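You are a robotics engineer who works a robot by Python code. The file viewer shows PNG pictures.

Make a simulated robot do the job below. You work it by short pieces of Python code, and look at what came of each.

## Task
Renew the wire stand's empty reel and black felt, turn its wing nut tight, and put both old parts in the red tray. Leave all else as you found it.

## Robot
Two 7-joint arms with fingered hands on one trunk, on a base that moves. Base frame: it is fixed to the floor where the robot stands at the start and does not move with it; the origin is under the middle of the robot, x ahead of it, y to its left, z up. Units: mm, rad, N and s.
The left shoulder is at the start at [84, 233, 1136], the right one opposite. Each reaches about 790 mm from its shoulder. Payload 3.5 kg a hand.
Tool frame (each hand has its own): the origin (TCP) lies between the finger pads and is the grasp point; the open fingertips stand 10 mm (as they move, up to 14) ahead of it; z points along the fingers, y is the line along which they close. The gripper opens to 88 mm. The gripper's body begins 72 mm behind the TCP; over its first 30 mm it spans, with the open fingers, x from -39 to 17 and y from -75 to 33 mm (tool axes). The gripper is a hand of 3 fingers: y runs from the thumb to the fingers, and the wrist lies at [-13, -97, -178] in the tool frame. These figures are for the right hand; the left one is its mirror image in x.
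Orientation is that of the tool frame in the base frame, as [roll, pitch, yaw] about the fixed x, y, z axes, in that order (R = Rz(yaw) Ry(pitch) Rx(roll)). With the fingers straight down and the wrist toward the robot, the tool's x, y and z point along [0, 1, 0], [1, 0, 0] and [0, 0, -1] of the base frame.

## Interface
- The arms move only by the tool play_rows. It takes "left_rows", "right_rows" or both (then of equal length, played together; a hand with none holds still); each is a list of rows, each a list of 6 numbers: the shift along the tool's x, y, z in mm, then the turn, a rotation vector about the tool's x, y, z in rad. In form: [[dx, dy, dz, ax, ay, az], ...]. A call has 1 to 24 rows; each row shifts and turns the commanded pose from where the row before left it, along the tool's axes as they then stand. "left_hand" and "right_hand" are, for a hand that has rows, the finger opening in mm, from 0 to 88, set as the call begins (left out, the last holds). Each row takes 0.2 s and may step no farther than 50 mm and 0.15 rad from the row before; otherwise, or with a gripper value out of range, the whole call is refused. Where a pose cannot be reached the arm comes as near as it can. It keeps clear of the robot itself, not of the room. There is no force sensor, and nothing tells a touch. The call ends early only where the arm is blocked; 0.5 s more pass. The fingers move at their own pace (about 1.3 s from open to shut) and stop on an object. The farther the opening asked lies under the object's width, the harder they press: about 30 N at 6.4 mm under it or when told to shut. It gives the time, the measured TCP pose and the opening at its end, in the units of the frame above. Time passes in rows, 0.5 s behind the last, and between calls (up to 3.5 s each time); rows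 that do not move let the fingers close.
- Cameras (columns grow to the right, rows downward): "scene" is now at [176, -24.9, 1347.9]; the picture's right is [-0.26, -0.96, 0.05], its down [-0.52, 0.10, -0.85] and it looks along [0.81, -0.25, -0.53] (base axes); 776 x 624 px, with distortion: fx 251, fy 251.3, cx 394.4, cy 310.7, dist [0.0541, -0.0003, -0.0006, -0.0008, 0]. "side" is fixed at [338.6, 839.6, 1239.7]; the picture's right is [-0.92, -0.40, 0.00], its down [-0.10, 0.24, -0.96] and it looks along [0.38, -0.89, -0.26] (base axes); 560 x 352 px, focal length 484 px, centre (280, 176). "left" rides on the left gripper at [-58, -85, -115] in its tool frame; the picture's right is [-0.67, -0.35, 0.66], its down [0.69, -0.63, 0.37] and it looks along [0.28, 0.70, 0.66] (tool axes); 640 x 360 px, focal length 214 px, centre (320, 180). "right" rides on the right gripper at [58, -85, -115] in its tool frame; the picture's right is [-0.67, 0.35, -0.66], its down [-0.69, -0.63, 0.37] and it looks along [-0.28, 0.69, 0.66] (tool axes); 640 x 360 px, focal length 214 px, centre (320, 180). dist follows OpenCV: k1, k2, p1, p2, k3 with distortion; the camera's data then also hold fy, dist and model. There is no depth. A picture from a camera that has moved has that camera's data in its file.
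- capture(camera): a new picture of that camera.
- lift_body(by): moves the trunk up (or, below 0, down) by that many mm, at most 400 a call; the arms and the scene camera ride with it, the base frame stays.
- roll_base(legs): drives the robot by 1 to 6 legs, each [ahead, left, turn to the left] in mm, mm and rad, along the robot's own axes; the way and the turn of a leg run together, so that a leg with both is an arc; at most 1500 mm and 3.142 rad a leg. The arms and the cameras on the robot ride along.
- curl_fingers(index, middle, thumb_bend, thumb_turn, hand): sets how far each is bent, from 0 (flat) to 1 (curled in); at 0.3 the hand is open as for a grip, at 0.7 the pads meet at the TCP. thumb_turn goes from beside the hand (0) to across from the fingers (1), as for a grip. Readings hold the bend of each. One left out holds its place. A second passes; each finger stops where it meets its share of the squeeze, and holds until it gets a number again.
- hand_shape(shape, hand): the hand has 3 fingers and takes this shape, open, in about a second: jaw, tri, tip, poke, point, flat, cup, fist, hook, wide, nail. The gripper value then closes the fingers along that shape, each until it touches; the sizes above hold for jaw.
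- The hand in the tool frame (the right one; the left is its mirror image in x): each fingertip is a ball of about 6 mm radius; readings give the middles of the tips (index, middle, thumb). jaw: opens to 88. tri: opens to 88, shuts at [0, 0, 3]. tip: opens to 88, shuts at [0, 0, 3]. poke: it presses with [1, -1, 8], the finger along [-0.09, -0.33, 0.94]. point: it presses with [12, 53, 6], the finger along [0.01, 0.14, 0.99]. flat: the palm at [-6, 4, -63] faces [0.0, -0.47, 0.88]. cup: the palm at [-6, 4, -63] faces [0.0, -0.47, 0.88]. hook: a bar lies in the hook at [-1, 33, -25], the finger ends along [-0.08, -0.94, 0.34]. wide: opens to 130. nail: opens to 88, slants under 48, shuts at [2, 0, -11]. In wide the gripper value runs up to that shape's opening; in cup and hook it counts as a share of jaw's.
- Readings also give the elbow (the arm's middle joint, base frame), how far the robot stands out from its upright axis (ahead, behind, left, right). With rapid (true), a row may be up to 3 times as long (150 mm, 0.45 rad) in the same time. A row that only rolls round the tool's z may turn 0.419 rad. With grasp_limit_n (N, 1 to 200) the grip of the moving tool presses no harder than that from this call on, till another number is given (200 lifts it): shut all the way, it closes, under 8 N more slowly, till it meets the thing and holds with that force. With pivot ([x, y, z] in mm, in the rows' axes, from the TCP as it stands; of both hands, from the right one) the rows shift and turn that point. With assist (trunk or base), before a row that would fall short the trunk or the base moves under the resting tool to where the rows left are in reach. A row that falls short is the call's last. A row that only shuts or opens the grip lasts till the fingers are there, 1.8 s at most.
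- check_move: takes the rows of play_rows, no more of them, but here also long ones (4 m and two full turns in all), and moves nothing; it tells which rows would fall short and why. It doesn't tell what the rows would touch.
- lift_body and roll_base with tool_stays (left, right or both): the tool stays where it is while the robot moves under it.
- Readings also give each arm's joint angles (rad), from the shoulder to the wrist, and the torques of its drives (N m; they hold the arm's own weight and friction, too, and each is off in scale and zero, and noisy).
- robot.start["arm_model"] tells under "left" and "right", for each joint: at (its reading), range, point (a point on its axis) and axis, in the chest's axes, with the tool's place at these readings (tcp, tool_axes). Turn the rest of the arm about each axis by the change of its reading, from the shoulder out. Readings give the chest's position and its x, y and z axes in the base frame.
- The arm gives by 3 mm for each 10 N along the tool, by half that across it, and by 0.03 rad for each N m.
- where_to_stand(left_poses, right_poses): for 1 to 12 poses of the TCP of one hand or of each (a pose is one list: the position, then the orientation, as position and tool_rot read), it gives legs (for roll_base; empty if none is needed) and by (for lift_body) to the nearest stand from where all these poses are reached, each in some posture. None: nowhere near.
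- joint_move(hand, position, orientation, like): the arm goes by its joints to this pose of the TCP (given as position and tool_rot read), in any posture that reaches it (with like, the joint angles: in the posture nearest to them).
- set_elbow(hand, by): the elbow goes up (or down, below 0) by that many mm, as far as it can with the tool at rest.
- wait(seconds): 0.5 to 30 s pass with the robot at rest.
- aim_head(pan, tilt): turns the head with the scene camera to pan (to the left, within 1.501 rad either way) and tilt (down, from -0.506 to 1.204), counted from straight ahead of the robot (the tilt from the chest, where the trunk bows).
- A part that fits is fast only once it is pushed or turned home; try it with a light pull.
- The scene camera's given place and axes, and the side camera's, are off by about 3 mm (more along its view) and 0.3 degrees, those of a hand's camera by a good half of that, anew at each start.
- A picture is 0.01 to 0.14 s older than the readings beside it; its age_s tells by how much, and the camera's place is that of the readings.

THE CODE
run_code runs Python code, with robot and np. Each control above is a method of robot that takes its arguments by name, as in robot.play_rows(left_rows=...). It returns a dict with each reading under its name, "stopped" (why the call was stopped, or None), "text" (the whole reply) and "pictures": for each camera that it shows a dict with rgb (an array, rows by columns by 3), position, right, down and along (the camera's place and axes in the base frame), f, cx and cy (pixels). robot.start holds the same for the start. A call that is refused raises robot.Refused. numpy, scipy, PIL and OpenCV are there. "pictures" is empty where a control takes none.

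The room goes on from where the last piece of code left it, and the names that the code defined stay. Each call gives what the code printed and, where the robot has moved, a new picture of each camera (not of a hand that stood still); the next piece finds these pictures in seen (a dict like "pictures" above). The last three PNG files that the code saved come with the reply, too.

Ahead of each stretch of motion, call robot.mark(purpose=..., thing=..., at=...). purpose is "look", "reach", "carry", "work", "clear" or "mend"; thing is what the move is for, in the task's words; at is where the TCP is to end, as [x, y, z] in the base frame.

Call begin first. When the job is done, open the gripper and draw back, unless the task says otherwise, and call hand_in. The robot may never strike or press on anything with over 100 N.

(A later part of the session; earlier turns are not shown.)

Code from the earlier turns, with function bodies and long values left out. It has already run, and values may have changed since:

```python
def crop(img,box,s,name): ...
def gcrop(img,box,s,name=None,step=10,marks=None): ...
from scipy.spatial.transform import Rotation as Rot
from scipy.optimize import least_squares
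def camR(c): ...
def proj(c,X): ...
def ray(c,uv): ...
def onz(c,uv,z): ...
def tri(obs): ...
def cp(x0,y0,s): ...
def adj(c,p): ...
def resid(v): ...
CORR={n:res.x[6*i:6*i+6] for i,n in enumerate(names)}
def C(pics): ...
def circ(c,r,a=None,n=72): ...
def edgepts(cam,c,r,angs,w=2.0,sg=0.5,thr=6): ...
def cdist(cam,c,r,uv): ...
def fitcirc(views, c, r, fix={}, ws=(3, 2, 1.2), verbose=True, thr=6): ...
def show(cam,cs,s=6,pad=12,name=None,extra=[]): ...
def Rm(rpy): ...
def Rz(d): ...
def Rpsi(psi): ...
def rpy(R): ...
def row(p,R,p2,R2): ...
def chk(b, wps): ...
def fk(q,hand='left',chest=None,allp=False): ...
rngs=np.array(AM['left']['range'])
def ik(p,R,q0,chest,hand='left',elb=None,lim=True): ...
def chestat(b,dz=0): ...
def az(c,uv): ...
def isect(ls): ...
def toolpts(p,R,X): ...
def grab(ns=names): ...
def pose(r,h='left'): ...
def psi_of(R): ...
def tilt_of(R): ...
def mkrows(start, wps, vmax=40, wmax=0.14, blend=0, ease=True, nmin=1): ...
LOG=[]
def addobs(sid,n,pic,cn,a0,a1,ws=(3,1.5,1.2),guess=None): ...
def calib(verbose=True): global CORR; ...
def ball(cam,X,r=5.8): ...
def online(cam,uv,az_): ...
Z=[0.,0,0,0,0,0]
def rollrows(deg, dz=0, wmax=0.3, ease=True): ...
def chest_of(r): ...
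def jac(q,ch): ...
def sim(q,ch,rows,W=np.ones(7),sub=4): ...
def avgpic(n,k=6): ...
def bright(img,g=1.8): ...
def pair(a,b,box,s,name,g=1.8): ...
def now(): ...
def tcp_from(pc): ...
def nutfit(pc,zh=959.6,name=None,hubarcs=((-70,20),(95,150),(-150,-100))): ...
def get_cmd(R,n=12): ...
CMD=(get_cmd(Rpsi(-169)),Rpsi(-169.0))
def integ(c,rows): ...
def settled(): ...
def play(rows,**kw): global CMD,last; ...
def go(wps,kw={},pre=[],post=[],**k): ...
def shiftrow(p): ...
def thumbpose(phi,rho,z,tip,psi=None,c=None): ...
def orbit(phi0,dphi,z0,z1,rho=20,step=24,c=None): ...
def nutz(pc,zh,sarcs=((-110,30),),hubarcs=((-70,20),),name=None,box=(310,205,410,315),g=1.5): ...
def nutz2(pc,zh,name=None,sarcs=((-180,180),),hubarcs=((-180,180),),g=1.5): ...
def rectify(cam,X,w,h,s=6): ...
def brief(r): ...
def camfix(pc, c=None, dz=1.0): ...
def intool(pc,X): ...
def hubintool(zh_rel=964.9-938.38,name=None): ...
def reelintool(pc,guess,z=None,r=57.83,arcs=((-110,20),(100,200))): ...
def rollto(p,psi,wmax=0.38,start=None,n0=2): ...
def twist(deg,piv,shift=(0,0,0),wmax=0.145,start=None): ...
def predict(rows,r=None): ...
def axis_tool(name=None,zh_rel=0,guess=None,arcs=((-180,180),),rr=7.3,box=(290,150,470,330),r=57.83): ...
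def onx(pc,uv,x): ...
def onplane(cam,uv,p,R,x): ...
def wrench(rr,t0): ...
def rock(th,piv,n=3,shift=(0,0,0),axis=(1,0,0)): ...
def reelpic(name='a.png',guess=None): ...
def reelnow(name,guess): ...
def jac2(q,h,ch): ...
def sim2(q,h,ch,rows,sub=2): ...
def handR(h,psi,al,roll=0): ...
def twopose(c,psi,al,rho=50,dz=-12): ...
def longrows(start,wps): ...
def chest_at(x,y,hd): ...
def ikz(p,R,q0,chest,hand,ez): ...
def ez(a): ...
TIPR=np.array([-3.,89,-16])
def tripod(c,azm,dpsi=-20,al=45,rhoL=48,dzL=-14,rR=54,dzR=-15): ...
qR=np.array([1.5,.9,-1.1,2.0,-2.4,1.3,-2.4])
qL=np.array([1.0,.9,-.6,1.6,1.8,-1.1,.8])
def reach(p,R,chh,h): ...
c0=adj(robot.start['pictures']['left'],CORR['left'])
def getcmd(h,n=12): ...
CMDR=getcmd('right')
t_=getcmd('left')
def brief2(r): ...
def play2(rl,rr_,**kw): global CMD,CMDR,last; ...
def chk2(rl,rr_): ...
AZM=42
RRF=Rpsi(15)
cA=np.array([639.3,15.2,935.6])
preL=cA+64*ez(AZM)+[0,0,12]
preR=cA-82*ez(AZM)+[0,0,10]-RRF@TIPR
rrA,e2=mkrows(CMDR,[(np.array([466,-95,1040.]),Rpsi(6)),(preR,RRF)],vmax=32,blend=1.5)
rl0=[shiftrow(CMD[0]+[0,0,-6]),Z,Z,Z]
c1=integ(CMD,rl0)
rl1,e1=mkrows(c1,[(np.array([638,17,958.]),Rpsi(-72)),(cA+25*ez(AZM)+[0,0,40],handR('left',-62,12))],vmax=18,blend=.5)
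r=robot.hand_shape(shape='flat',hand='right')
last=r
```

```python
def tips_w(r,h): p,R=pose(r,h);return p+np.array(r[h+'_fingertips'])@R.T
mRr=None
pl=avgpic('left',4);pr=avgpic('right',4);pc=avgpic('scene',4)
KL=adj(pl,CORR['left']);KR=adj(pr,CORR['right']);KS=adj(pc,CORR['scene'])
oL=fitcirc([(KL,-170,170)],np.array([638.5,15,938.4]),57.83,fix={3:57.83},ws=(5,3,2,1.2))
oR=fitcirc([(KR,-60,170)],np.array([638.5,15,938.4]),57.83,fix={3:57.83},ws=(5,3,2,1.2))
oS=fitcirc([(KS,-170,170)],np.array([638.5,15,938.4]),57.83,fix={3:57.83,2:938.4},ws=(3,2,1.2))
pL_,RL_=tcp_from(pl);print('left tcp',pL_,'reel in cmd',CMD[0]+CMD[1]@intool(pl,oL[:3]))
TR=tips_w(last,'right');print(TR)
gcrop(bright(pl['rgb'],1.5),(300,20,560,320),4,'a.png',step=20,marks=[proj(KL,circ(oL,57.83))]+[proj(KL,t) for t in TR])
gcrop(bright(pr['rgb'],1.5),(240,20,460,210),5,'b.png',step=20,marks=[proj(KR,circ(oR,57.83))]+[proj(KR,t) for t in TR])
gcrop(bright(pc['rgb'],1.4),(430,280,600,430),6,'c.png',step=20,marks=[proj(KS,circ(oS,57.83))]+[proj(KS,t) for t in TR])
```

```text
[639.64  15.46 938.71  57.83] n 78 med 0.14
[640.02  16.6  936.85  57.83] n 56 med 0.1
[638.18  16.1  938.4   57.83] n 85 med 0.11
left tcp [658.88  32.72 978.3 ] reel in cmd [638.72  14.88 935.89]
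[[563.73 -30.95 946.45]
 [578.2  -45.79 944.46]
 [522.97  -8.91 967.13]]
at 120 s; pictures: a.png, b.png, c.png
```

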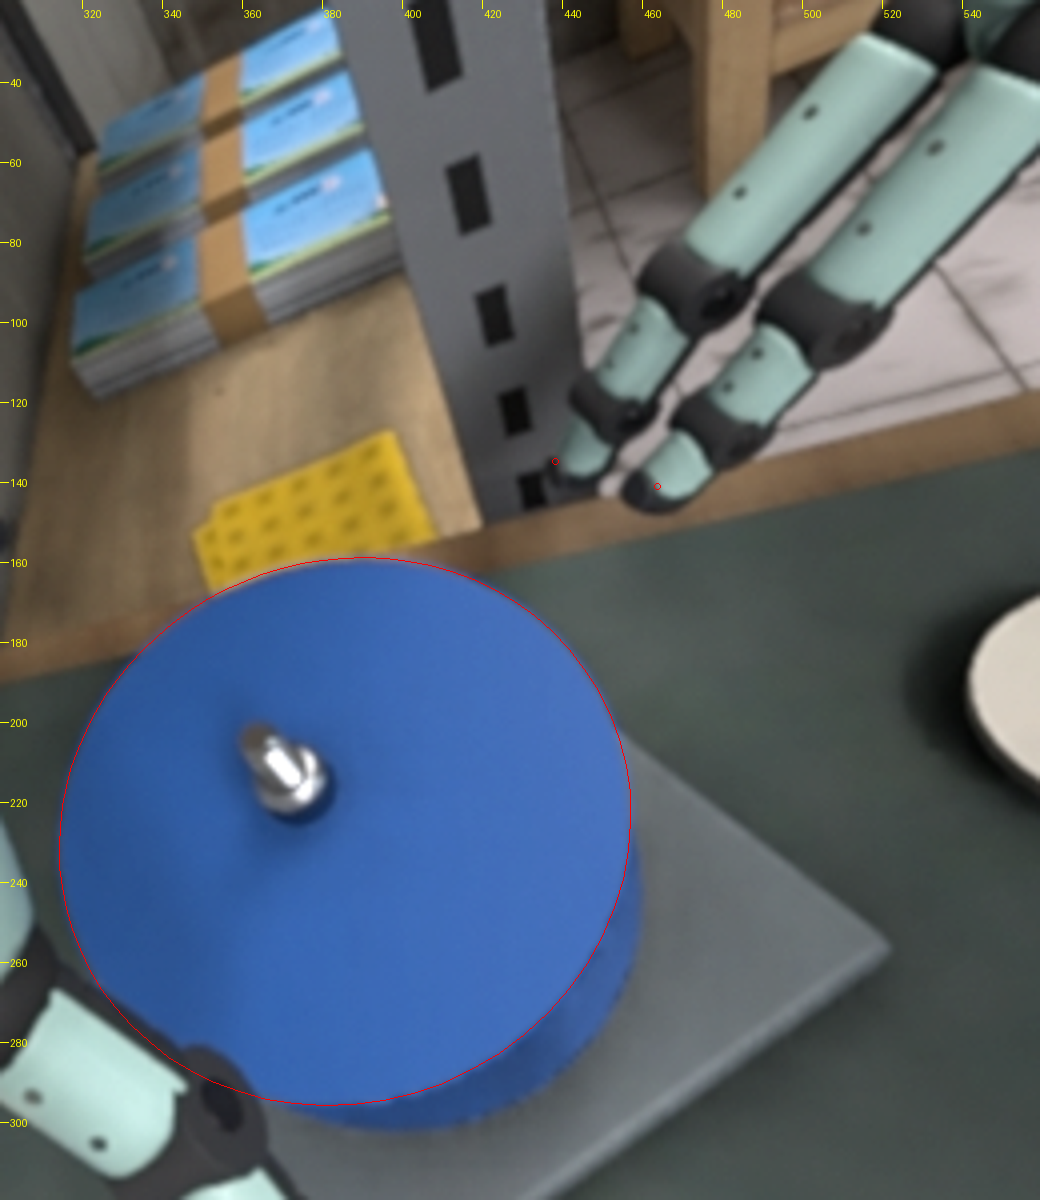

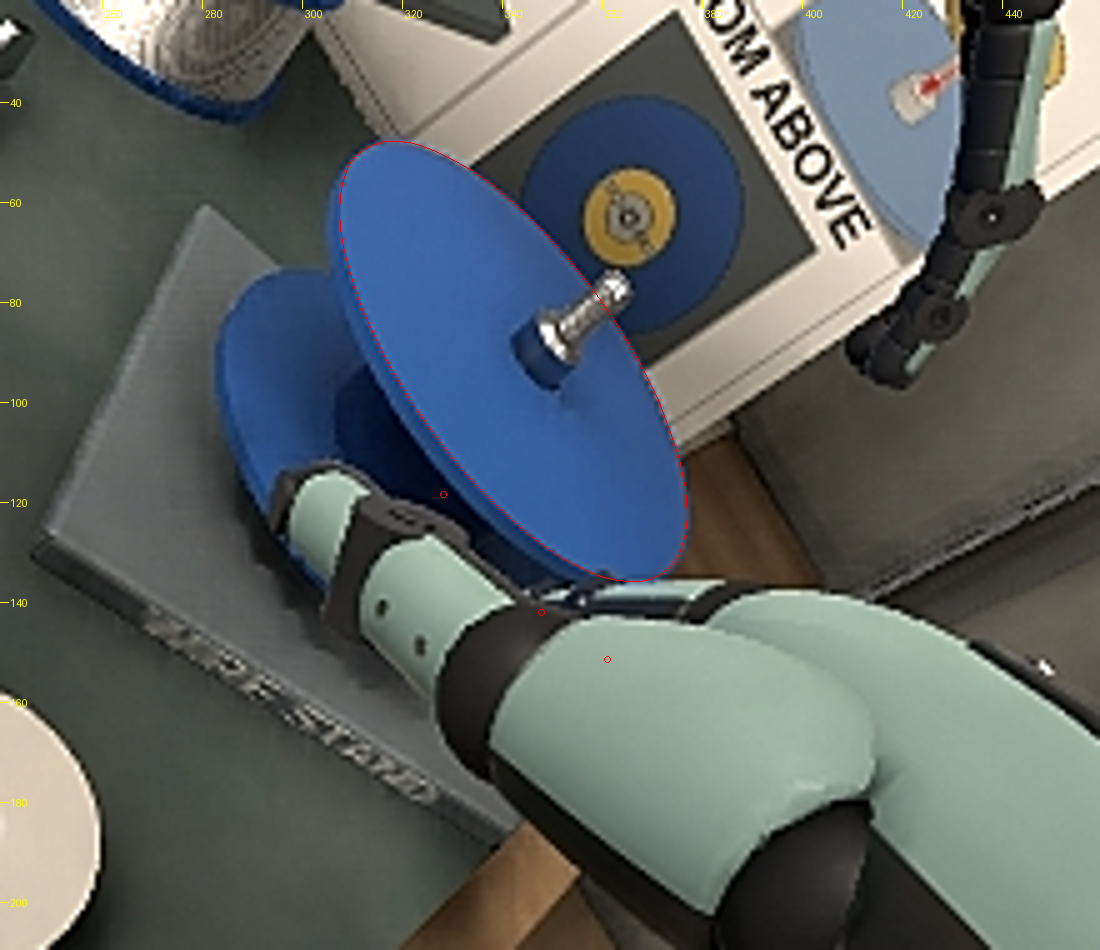

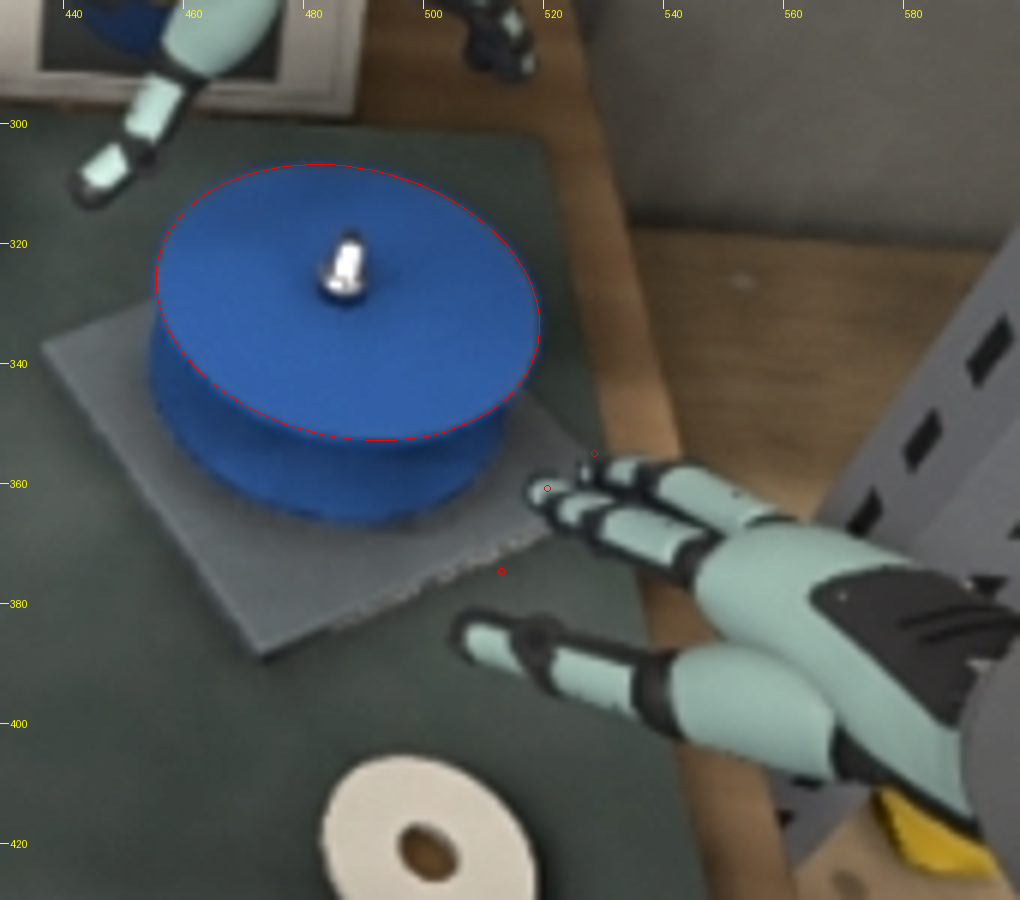

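```python
c=robot.capture(camera='left');print({k:v for k,v in c.items() if 'right' in k or k=='clock'})
last.update({k:v for k,v in c.items() if k not in('pictures','text')})
TR=tips_w(last,'right');print(TR)
pR_,RR_=pose(last,'right')
def toR(X): return (np.array(X)-pR_)@RR_
for nm,a,b in (('idx tip',(463.5,141),(520.7,361)),('idx DIP',(480,128),(527,365)),('idx PIP',(505,100),(529,366)),('mid tip',(444,135),(529,358)),('mid DIP',(453,121),(537,360))):
    print(nm,toR(onz(KL,a,946)))
gcrop(bright(pl['rgb'],1.5),(420,0,640,200),5,'a.png',step=20,marks=[proj(KL,t) for t in TR])
gcrop(bright(pc['rgb'],1.4),(490,330,600,420),9,'c.png',step=10,marks=[proj(KS,t) for t in TR])
gcrop(bright(pr['rgb'],1.5),(330,60,380,110),18,'b.png',step=10)
```

```text
{}
[[563.73 -30.95 946.45]
 [578.2  -45.79 944.46]
 [522.97  -8.91 967.13]]
idx tip [  8.8   76.44 -16.15]
idx DIP [  4.43  62.01 -16.14]
idx PIP [ -9.24  35.9  -16.11]
mid tip [ -4.82  83.85 -16.14]
mid DIP [-13.89  71.78 -16.13]
at 120 s; pictures: a.png, c.png, b.png
```

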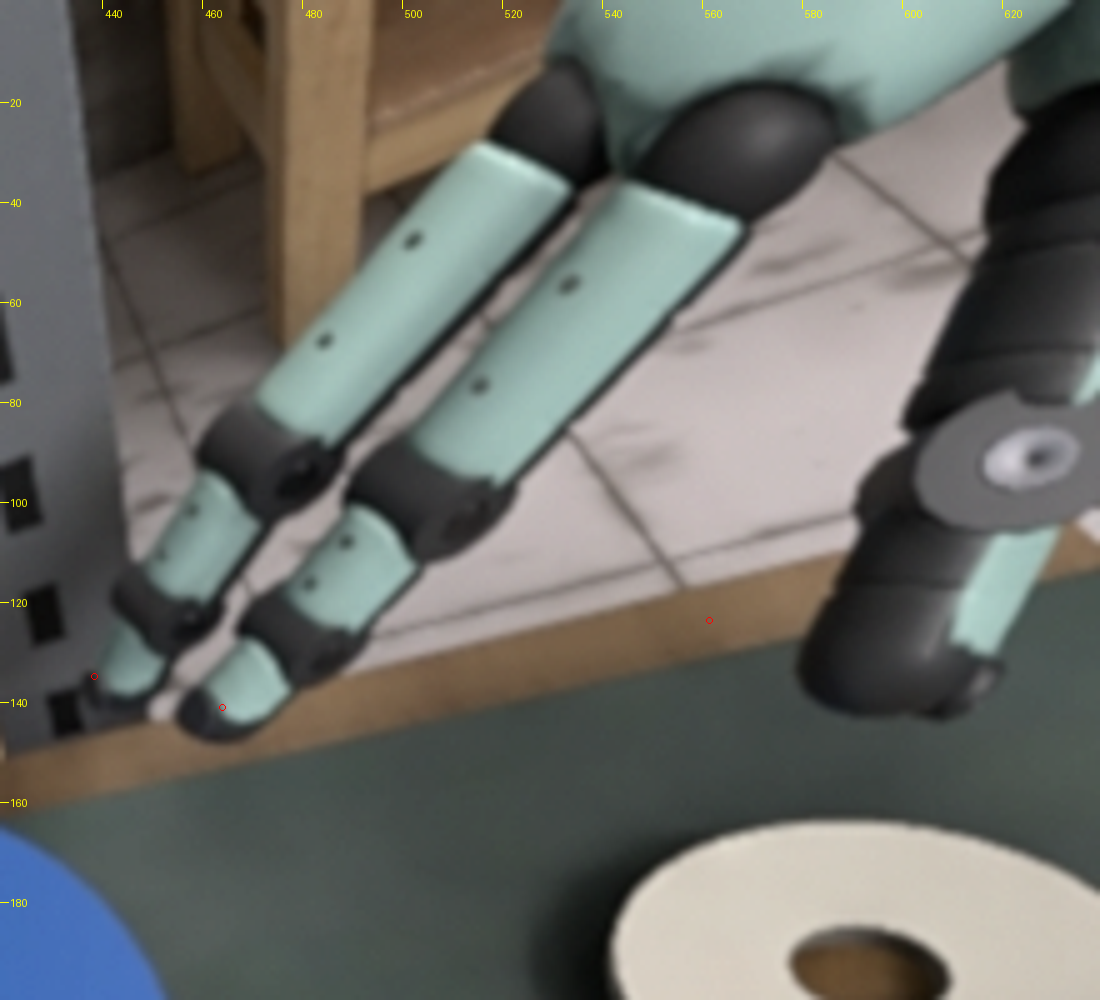

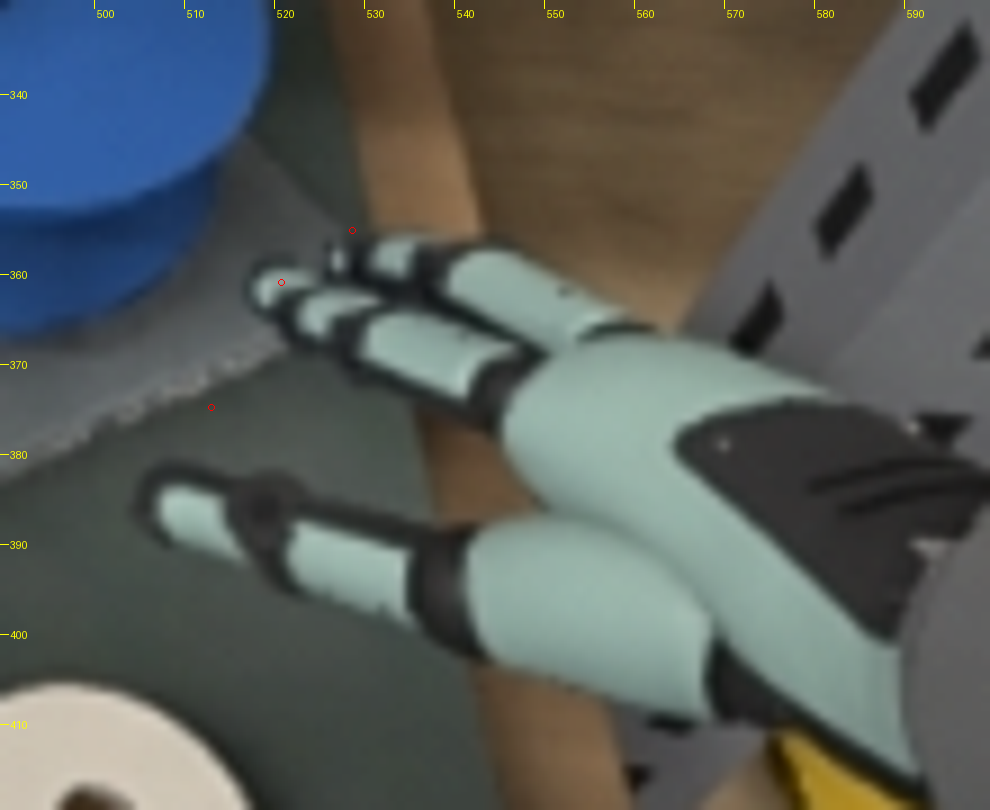

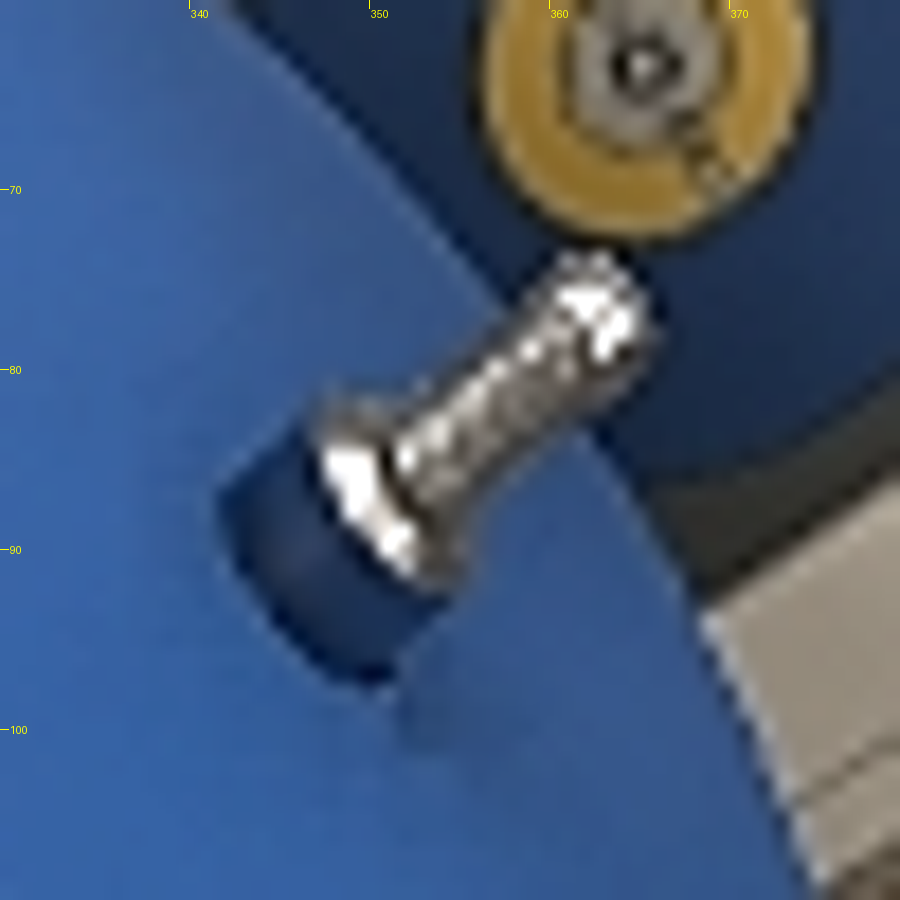

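```python
seenG={}
for r_ in LOG:
    seenG[round(r_['left_finger_gap'])]=(r_.get('left_shape'),r_['left_fingertips'])
for k in sorted(seenG): print(k,seenG[k])
```

```text
6 ('jaw', [[-4.7, 10.0, 3.6], [9.6, 6.1, 2.7], [-0.2, -10.7, 1.6]])
9 ('jaw', [[-3.8, 1.9, 1.4], [8.6, 12.4, 3.0], [6.1, -8.5, 1.3]])
12 ('jaw', [[-4.7, 11.1, 3.2], [8.4, 8.5, 1.9], [7.9, -5.1, -0.6]])
14 ('jaw', [[-6.1, 12.7, 2.9], [11.5, 12.6, 3.1], [0.5, -14.0, 1.4]])
15 ('jaw', [[-5.3, 11.8, 4.1], [8.9, 13.0, 3.5], [-0.1, -16.0, 2.0]])
16 ('jaw', [[-4.5, 11.8, 3.1], [10.0, 13.1, 3.2], [1.7, -17.2, 1.8]])
18 ('jaw', [[-4.2, 13.3, 3.1], [9.1, 12.8, 2.5], [-0.6, -18.6, 3.6]])
19 ('jaw', [[-4.1, 14.0, 3.2], [8.6, 12.5, 2.8], [-0.3, -15.9, 2.0]])
35 ('jaw', [[-5.2, 22.6, 3.5], [8.8, 23.3, 2.5], [-1.1, -24.0, 1.7]])
36 ('jaw', [[-5.2, 22.6, 3.5], [8.8, 23.3, 2.5], [-0.9, -24.4, 1.9]])
37 ('jaw', [[-5.2, 24.7, 4.0], [9.7, 24.0, 3.9], [0.1, -28.5, 3.0]])
38 ('jaw', [[-5.7, 24.6, 3.1], [10.2, 23.9, 4.7], [0.1, -28.5, 3.0]])
40 ('jaw', [[-5.7, 24.6, 3.1], [9.5, 24.9, 3.0], [0.8, -27.7, 1.6]])
42 ('jaw', [[-4.5, 25.7, 4.4], [8.4, 25.8, 3.8], [-0.1, -27.2, 3.1]])
54 ('jaw', [[-4.9, 33.9, 3.1], [9.6, 33.1, 2.8], [0.1, -34.4, 2.5]])
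55 ('jaw', [[-4.6, 32.7, 4.4], [9.3, 32.9, 2.7], [-0.4, -34.2, 3.3]])
67 ('jaw', [[-5.3, 38.7, 4.9], [9.5, 38.5, 4.2], [-0.7, -38.4, 3.2]])
68 ('jaw', [[-4.6, 40.4, 3.2], [8.0, 41.0, 3.0], [-0.9, -43.6, 2.6]])
69 ('jaw', [[-6.2, 38.9, 3.9], [8.5, 39.3, 3.2], [0.9, -40.2, 3.0]])
70 ('jaw', [[-6.2, 38.9, 3.9], [10.0, 41.1, 3.9], [0.9, -40.2, 3.0]])
71 ('jaw', [[-4.7, 41.4, 3.4], [8.9, 41.3, 4.4], [0.5, -41.7, 2.7]])
91 ('wide', [[-4.1, 45.5, -0.1], [9.7, 51.1, -1.1], [-0.8, -45.1, 1.6]])
108 ('wide', [[-5.1, 55.9, -4.4], [9.8, 51.8, 0.3], [0.1, -53.3, -1.2]])
109 ('wide', [[-6.0, 57.3, -3.0], [9.3, 56.4, 0.5], [1.6, -59.6, -5.3]])
110 ('wide', [[-4.9, 59.8, -5.3], [9.5, 58.0, -0.7], [-0.8, -60.7, -5.3]])
113 ('wide', [[-5.7, 62.8, -7.6], [10.3, 58.5, -2.2], [-0.6, -60.8, -5.0]])
116 ('wide', [[-3.8, 63.4, -7.4], [9.6, 62.8, -4.1], [-0.1, -57.0, -2.6]])
120 ('wide', [[-5.3, 63.6, -6.2], [9.0, 58.9, -0.8], [-0.8, -69.7, -12.0]])
122 ('wide', [[-5.4, 65.8, -9.8], [8.7, 59.8, -3.6], [0.4, -65.4, -9.6]])
130 ('wide', [[-5.0, 70.7, -11.6], [8.7, 70.5, -10.9], [0.4, -69.7, -13.6]])
at 120 s; pictures: none, as the robot has not moved
```

```python
def onpl(cam,uv,p0,n):
    d=onz(cam,uv,0)-cam['position'];t=((p0-cam['position'])@n)/(d@n);return cam['position']+t*d
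for nm,uv,xx in (('idx tip',(463.5,141),9),('idx DIP',(480,128),9),('idx PIP',(505,100),9),('idx MCP',(565,30),9),('mid tip',(444,134.5),-7),('mid DIP',(452,120),-7),('mid PIP',(473,92),-7),('mid MCP',(530,25),-7)):
    print(nm,toR(onpl(KL,uv,pR_+xx*RR_[:,0],RR_[:,0])))
for nm,a,b in (('idx tip',(463.5,141),(520,361.5)),('idx DIP',(480,128),(522.5,364.5)),('idx PIP',(505,100),(528.5,367)),('idx MCP',(565,30),(545,373.5)),('mid tip',(444,134.5),(528,358.5)),('mid PIP',(473,92),(537.5,360))):
    o=tri([(KL,a),(KS,b)]) if True else None
    print(nm,toR(o[0] if isinstance(o,tuple) else o))
```

```text
idx tip [  9.    76.55 -16.44]
idx DIP [  9.    64.9  -22.33]
idx PIP [  9.    49.93 -38.2 ]
idx MCP [  9.    24.26 -67.64]
mid tip [ -7.    82.9  -14.01]
mid DIP [ -7.    75.68 -25.78]
mid PIP [ -7.    60.23 -42.42]
mid MCP [ -7.    29.36 -69.14]
idx tip [  9.31  76.55 -16.32]
idx DIP [ 11.47  66.21 -24.91]
idx PIP [ 12.42  52.17 -41.44]
idx MCP [ 10.33  25.17 -68.24]
mid tip [ -7.51  82.51 -12.74]
mid PIP [ -4.71  61.15 -43.76]
at 120 s; pictures: none, as the robot has not moved
```

```python
def seg(tip,d,L=16,n=33): return np.array(tip,float)-np.outer(np.linspace(0,L,n),np.array(d,float)/np.linalg.norm(d))
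def sd(a): return np.sin(np.radians(a))
def cd(a): return np.cos(np.radians(a))
FL={'idx':seg((-5,31,3.7),(0,-sd(50),cd(50))),'mid':seg((9,31,3.4),(0,-sd(55),cd(55))),'th':seg((0,-31.8,2.8),(0,sd(9),cd(9)),18)}
FR={'idx':seg((9,76.4,-16.5),(0,sd(48),cd(48))),'mid':seg((-7.5,84,-14),(0,sd(35),cd(35)))}
def clear(ps,F,top,rad=6.2):
    # clearance of each finger to the top flange (r<=57.83, 3 thick), and tip radius / height under flange top
    out={}
    for k,S in F.items():
        W=ps[0]+S@ps[1].T-top;rr=np.hypot(W[:,0],W[:,1]);dr=np.maximum(rr-57.83,0);dz_=np.maximum(np.maximum(W[:,2],-3-W[:,2]),0)
        out[k]=np.array([np.hypot(dr,dz_).min()-rad,rr[0],W[0,2],np.degrees(np.arctan2(W[0,1],W[0,0]))])
    return out
def solveL(azm,r0,pen=0,al=45):
    def mk(v):
        R=Rot.from_rotvec(ez(azm)*v[3]).as_matrix()@handR('left',azm-90,al);return (v[0]*ez(azm)+v[1]*ez(azm-90)+[0,0,v[2]],R)
    def f(v):
        o=clear(mk(v),FL,np.zeros(3));return [o['idx'][0]+pen,o['th'][0]+pen,o['idx'][1]-r0,o['th'][1]-r0]
    s=least_squares(f,[49,3,-14,0]);return mk(s.x),s.x
def solveR(azm,psi,r0,pen=0,off=-8):
    R=Rpsi(psi)
    def mk(v): return (r0*ez(azm+180+off)+[0,0,v[0]]-R@FR['idx'][0],R)
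    s=least_squares(lambda v:[clear(mk(v),FR,np.zeros(3))['idx'][0]+pen],[-15]);return mk(s.x),s.x
OL,v=solveL(AZM,54.5);print(v,clear(OL,FL,np.zeros(3)))
AZC=np.mean([clear(OL,FL,np.zeros(3))[k][3] for k in ('idx','th')]);print(AZC)
for off in (-10,-5,0):
    OR_,v=solveR(AZC,15,55,off=off);print(off,v,OR_[0],clear(OR_,FR,np.zeros(3)))
```

```text
[ 48.47   3.35 -13.03  -0.01] {'idx': array([  0.  ,  54.5 , -11.89,   2.94]), 'mid': array([ 12.55,  62.71, -21.58,   8.72]), 'th': array([ -0.  ,  54.5 , -15.24,  73.45])}
38.19797130611633
-10 [-14.04] [-119.94  -54.46  -30.54] {'idx': array([   0.  ,   55.  ,  -14.04, -151.8 ]), 'mid': array([  -2.16,   54.36,  -16.54, -132.69])}
-5 [-14.18] [-117.49  -58.58  -30.68] {'idx': array([   0.  ,   55.  ,  -14.18, -146.8 ]), 'mid': array([  -1.03,   55.93,  -16.68, -127.97])}
0 [-14.38] [-114.69  -62.48  -30.88] {'idx': array([   0.  ,   55.  ,  -14.38, -141.8 ]), 'mid': array([   0.09,   57.46,  -16.88, -123.38])}
at 120 s; pictures: none, as the robot has not moved
```

```python
OR_,v=solveR(AZC,12,55,off=-4);print(clear(OR_,FR,np.zeros(3)))
cL=np.array([638.7,14.9,935.9]);cRr=np.array([638.7,15.6,938.1])
gL=(cL+OL[0]+[0,0,-3.5],OL[1]);gR=(cRr+OR_[0]+[0,0,-3.5],OR_[1])
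rl,e1=mkrows(CMD,[(cL+66*ez(AZM)+[0,0,20],handR('left',AZM-90,38)),(gL[0]+17*ez(AZM)+[0,0,3],gL[1],1.3),(gL[0],gL[1],2.2)],vmax=22,wmax=.12,blend=.5)
rr_,e2=mkrows(CMDR,[(gR[0]-16*ez(AZC)+[0,0,3],gR[1]),(gR[0],gR[1],1.2)],vmax=8,blend=.7,nmin=len(rl))
for rows,c0,F,top in ((rl,CMD,FL,cL),(rr_,CMDR,FR,cRr)):
    print(np.array([min(x[0] for x in clear(integ(c0,rows[:i+1]),F,top).values()) for i in range(len(rows))]))
chk2(rl,rr_)
robot.mark(purpose='reach',thing='empty reel',at=[float(x) for x in gL[0].round(0)])
r=play2(rl,rr_,left_hand=50)
```

```text
{'idx': array([  -0.  ,   55.  ,  -14.33, -145.8 ]), 'mid': array([  -0.13,   57.15,  -16.83, -127.29])}
[26.05 21.46 16.79 14.06 14.99  8.03  4.26  6.12  4.01  2.46]
[23.04 19.91 16.61 13.64 11.8  10.55  8.74  6.24  3.3   1.6 ]
10 rows every row is in reach
left fingertips at the last pose, as now bent (base frame): [[729.0, -4.0, 934.0], [736.0, 2.0, 923.0], [638.0, 104.0, 929.0]]
right fingertips at the last pose, as now bent (base frame): [[594.0, -15.0, 920.0], [607.0, -31.0, 918.0], [554.0, 9.0, 941.0]]
left elbow z [1067. 1059. 1052. 1044. 1036. 1024. 1009. 1001.  999.  998.] end [549. 443. 998.] [ 0.77  1.01 -0.5   1.74  2.01 -1.08  0.64] marg [1.87 1.41 1.91 0.59 0.8  1.49 2.19]
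right elbow z [1122. 1119. 1116. 1113. 1110. 1108. 1107. 1106. 1105. 1105.] end [ 337. -344. 1105.] [ 1.51  0.77 -1.33  2.23 -2.76  1.51 -2.32] marg [1.45 1.17 1.24 0.16 0.1  1.35 0.64]
t 122.8 stop None
  left p [678.   45.6 920.9] cmd [676.96  44.85 919.37] rot err [-0.05 -0.22 -0.04] gap 48.8 tips [[-4.6, 30.4, 2.6], [9.1, 31.3, 3.5], [0.1, -31.3, 1.8]] 
     q [0.773, 1.016, -0.506, 1.745, 2.012, -1.073, 0.635] elb [546.7, 444.6, 998.6] tq [11.61, 8.53, 6.26, 1.43, 0.39, 0.33, -0.05]
  right p [520.7 -40.2 903.6] cmd [520.35 -40.   903.77] rot err [ 0.05 -0.26  0.1 ] gap 0.0 tips [[9.3, 80.1, -19.2], [-9.8, 89.4, -16.2], [33.5, 47.1, -39.4]] 
     q [1.511, 0.773, -1.332, 2.231, -2.761, 1.503, -2.32] elb [334.6, -341.7, 1104.6] tq [11.53, 4.38, 5.61, 0.42, -0.42, -0.03, -0.09]
at 123 s; pictures: scene, right, left, side
```

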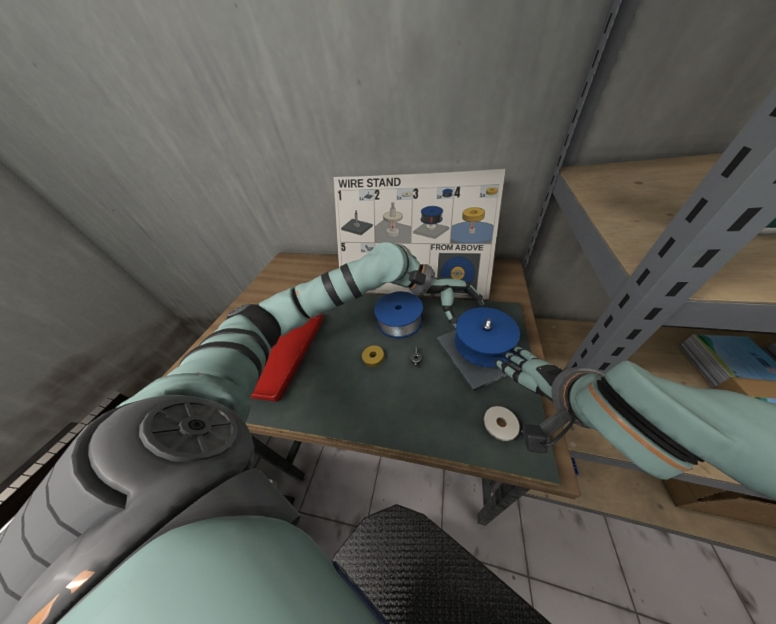

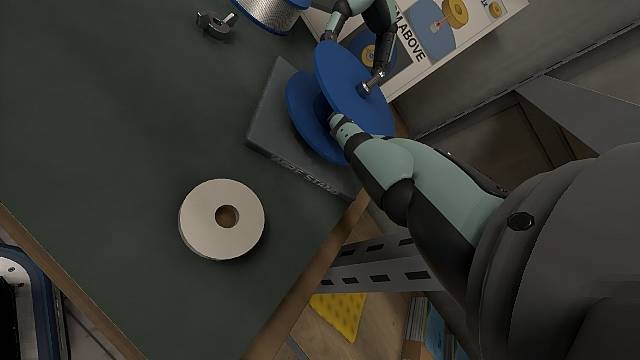

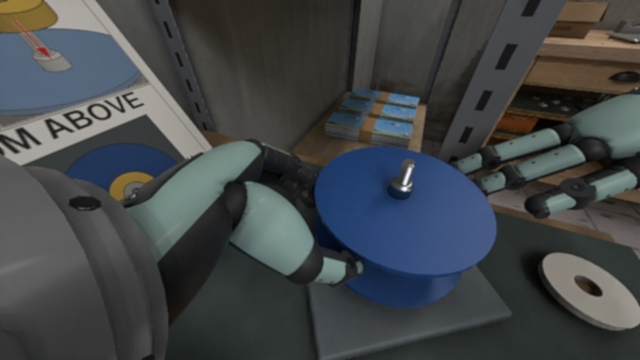

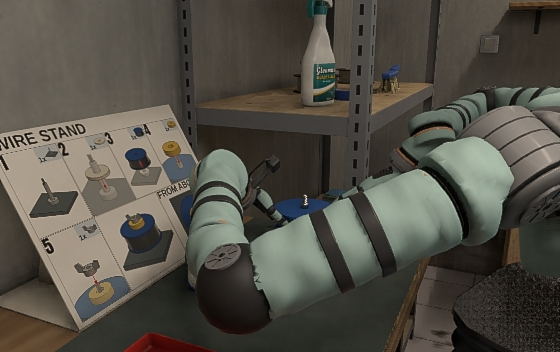

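```python
def pics3(k=4):
    global pl,pr,pc,KL,KR,KS
    pl=avgpic('left',k);pr=avgpic('right',k);pc=avgpic('scene',k)
    KL=adj(pl,CORR['left']);KR=adj(pr,CORR['right']);KS=adj(pc,CORR['scene'])
pics3()
oL=fitcirc([(KL,-90,90)],np.array([639,15,938.4]),57.83,fix={3:57.83},ws=(4,3,2,1.2))
oR=fitcirc([(KR,-60,170)],np.array([639.5,15,938.4]),57.83,fix={3:57.83},ws=(4,3,2,1.2))
oS=fitcirc([(KS,-170,170)],np.array([638.5,15,938.4]),57.83,fix={3:57.83,2:938.4},ws=(3,2,1.2))
PL_=tcp_from(pl);print(PL_[0],'reel in cmdL',CMD[0]+CMD[1]@intool(pl,oL[:3]))
FL={'idx':seg((-4.8,30.5,3.2),(0,-sd(50),cd(50))),'mid':seg((9,31,3.4),(0,-sd(55),cd(55))),'th':seg((0,-31.4,2.3),(0,sd(9),cd(9)),18)}
FR={'idx':seg((9.3,80.1,-19.2),(0,sd(52),cd(52))),'mid':seg((-9.8,89.4,-16.2),(0,sd(48),cd(48)))}
print(clear(PL_,FL,oL[:3]));print(clear(pose(last,'right'),FR,oL[:3]))
TR=tips_w(last,'right');TL=PL_[0]+np.array(last['left_fingertips'])@PL_[1].T
gcrop(bright(pl['rgb'],1.6),(280,110,560,320),4.2,'a.png',step=20,marks=[proj(KL,circ(oL,57.83))]+[proj(KL,t) for t in np.r_[TR,TL]])
gcrop(bright(pr['rgb'],1.7),(270,0,430,180),6,'b.png',step=20,marks=[proj(KR,circ(oR,57.83))]+[proj(KR,t) for t in np.r_[TR,TL]])
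gcrop(bright(pc['rgb'],1.4),(430,280,570,400),7,'c.png',step=20,marks=[proj(KS,circ(oS,57.83))]+[proj(KS,t) for t in np.r_[TR,TL]])
```

```text
[639.34  15.5  937.04  57.83] n 44 med 0.23
[641.    16.14 936.25  57.83] n 53 med 0.14
[638.38  16.04 938.4   57.83] n 83 med 0.08
[677.73  46.11 920.82] reel in cmdL [638.6  14.2 935.6]
{'idx': array([  2.55,  54.77, -14.72,   4.38]), 'mid': array([ 15.33,  62.99, -24.61,   9.28]), 'th': array([  2.67,  55.25, -18.23,  72.97])}
{'idx': array([  -1.68,   51.81,  -13.87, -144.83]), 'mid': array([   0.45,   54.98,  -16.83, -122.13])}
at 123 s; pictures: a.png, b.png, c.png
```

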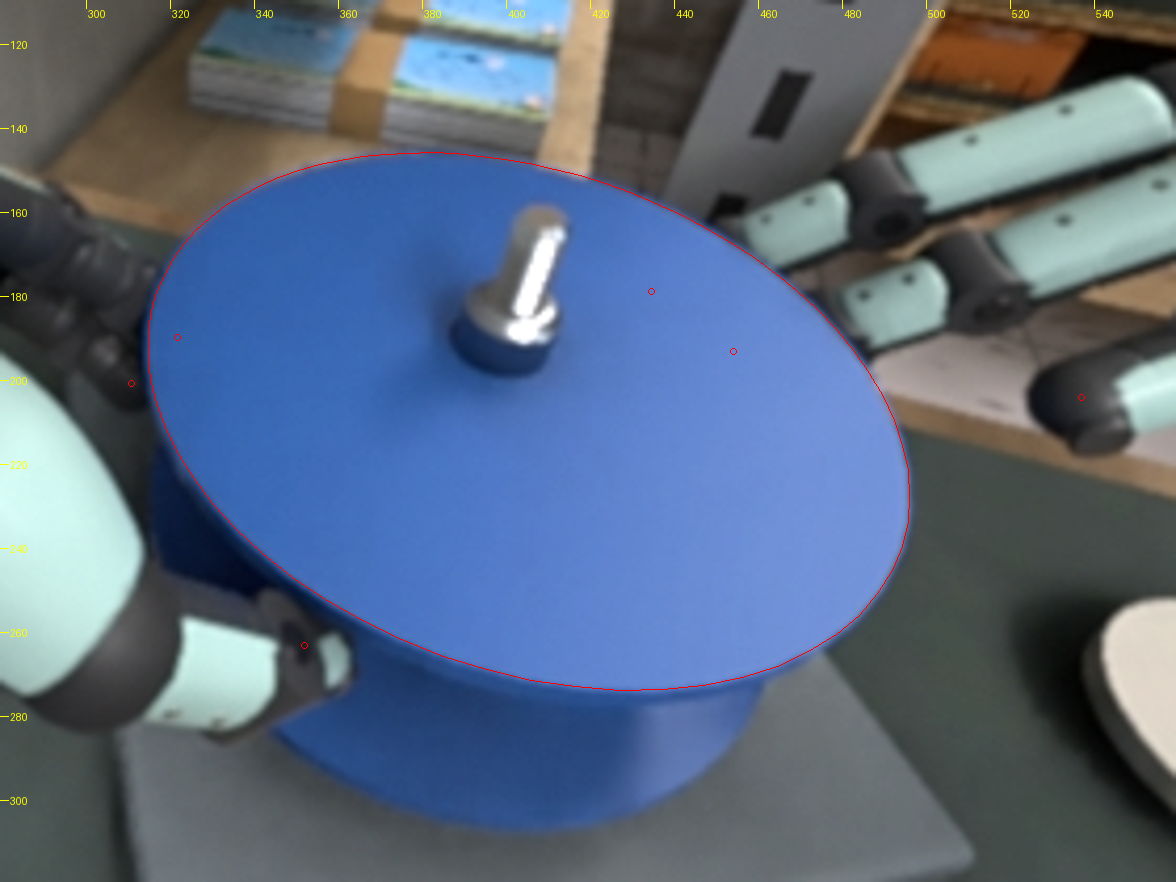

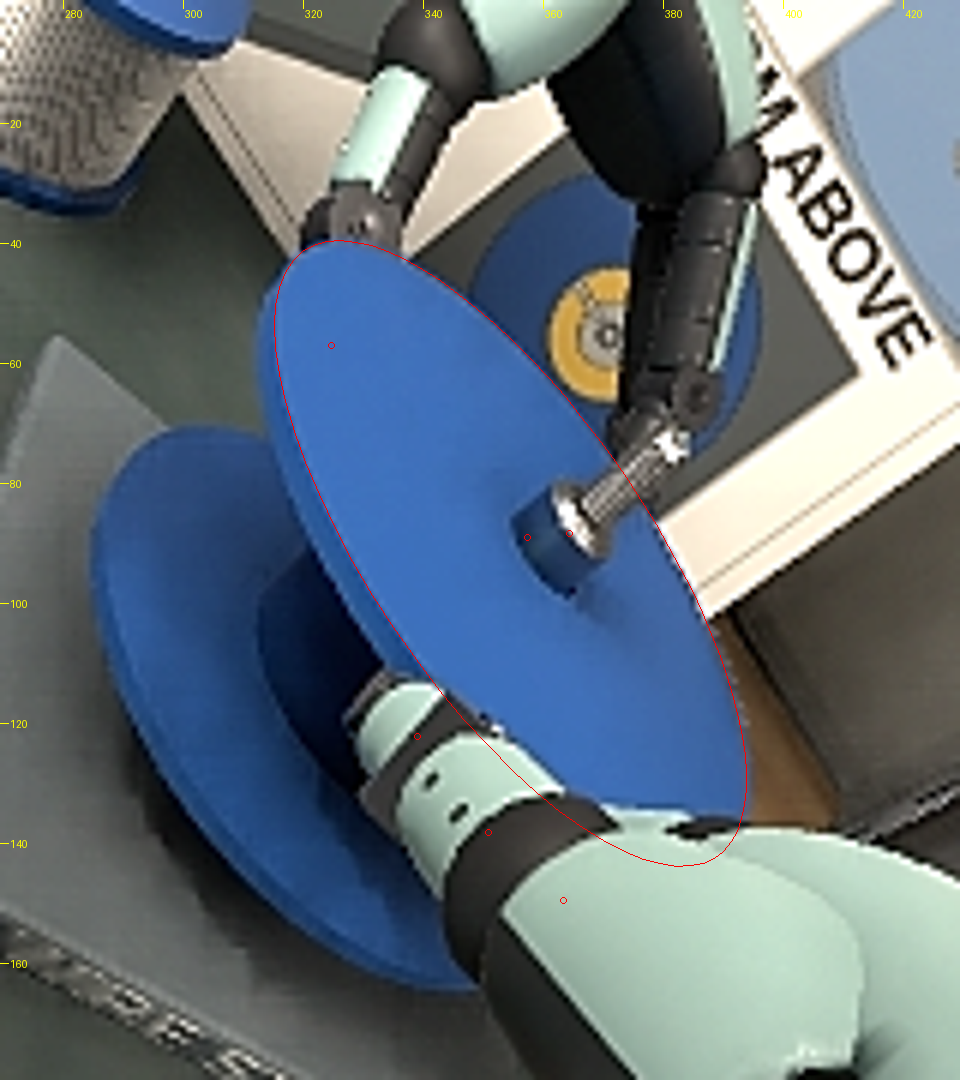

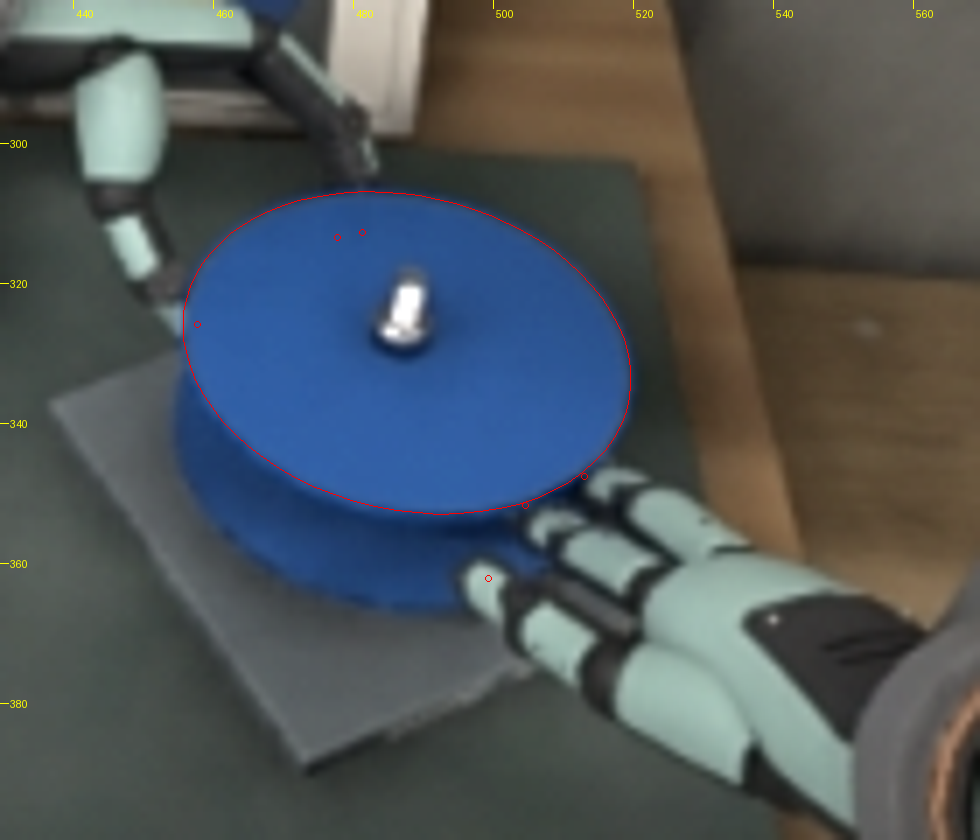

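```python
def vrows(c0,ds):
    return [[float(x) for x in c0[1].T@np.array(d,float)]+[0.,0.,0.] for d in ds]
freeL=last['left_joint torques'];freeR=last['right_joint torques']
robot.mark(purpose='carry',thing='empty reel',at=[float(x) for x in (CMD[0]+[0,0,16]).round(0)])
r=play2(vrows(CMD,[(0,0,3.5),(0,0,2),(0,0,3),(0,0,3.5),(0,0,3.5)]),vrows(CMDR,[(0,0,0),(0,0,2),(0,0,3),(0,0,3.5),(0,0,3.5)]))
def fit3d(views,c,rad=57.83,ws=(5,3,2,1.2),n0=(0,0)):
    # tilted circle: centre + 2 tilt angles
    v=np.r_[c,n0].astype(float)
    def loc(cam,v):
        Rt=Rot.from_rotvec([v[3],v[4],0]).as_matrix();c2=dict(cam);c2['position']=Rt.T@(cam['position']-v[:3])
        for k in('right','down','along'): c2[k]=Rt.T@cam[k]
        return c2
    for w in ws:
        E=[]
        for cam,a0,a1 in views:
            c2=loc(cam,v);base=np.arctan2(-c2['position'][1],-c2['position'][0])
            e=edgepts(c2,np.zeros(3),rad,base+np.radians(np.arange(a0,a1,4.)),w,thr=6)
            if e:E.append((cam,np.array([x[1] for x in e])))
        rs=least_squares(lambda q:np.concatenate([cdist(loc(cam,q),np.zeros(3),rad,uv) for cam,uv in E]),v,loss='cauchy',f_scale=.3,x_scale=[1,1,1,.02,.02]);v=rs.x
    print('c',v[:3],'tilt deg about x,y',np.degrees(v[3:]),'n',len(rs.fun),'med %.2f'%np.median(np.abs(rs.fun)));return v
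def tcirc(v,rad=57.83,dz=0): return v[:3]+(circ(np.array([0,0,dz]),rad))@Rot.from_rotvec([v[3],v[4],0]).as_matrix().T
print('before');v0=fit3d([(KL,-100,100),(KS,-110,110)],oL[:3]);v0=fit3d([(KL,-100,100)],oL[:3])
pics3()
print('after');v=fit3d([(KL,-100,100),(KS,-110,110)],oL[:3]+[0,0,12]);v1=fit3d([(KL,-100,100)],v[:3])
gcrop(bright(pl['rgb'],1.6),(280,110,560,360),4.2,'a.png',step=20,marks=[proj(KL,tcirc(v))])
gcrop(bright(pr['rgb'],1.7),(230,0,430,220),5,'b.png',step=20,marks=[proj(KR,tcirc(v))])
gcrop(bright(pc['rgb'],1.4),(430,280,570,400),7,'c.png',step=20,marks=[proj(KS,tcirc(v))])
```

```text
t 124.2 stop None
  left p [679.   46.5 936. ] cmd [676.96  44.85 934.87] rot err [-0.2  -0.05  0.13] gap 49.3 tips [[-4.6, 30.4, 2.6], [9.1, 31.3, 3.5], [0.1, -31.3, 1.8]] 
     q [0.796, 1.038, -0.503, 1.761, 2.03, -1.086, 0.67] elb [552.7, 446.5, 1007.4] tq [12.44, 8.14, 6.29, 1.96, 0.52, 0.42, -0.02]
  right p [521.2 -39.  915.8] cmd [520.35 -40.   915.77] rot err [ 0.14 -0.12 -0.01] gap 0.0 tips [[10.1, 78.5, -18.2], [-8.7, 89.7, -16.4], [33.5, 47.1, -39.4]] 
     q [1.536, 0.782, -1.316, 2.238, -2.73, 1.515, -2.325] elb [338.1, -345.8, 1113.3] tq [12.73, 3.43, 6.07, -0.79, -0.64, -0.21, -0.1]
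before
c [639.65  15.5  937.31] tilt deg about x,y [0.36 0.27] n 104 med 0.13
c [639.84  16.73 937.24] tilt deg about x,y [-0.53  0.52] n 49 med 0.15
after
c [638.76  16.91 948.55] tilt deg about x,y [-2.03 -1.71] n 99 med 0.17
c [640.21  18.92 949.91] tilt deg about x,y [-1.82 -0.85] n 50 med 0.12
at 124 s; pictures: scene, right, left, side, a.png, b.png, c.png
```

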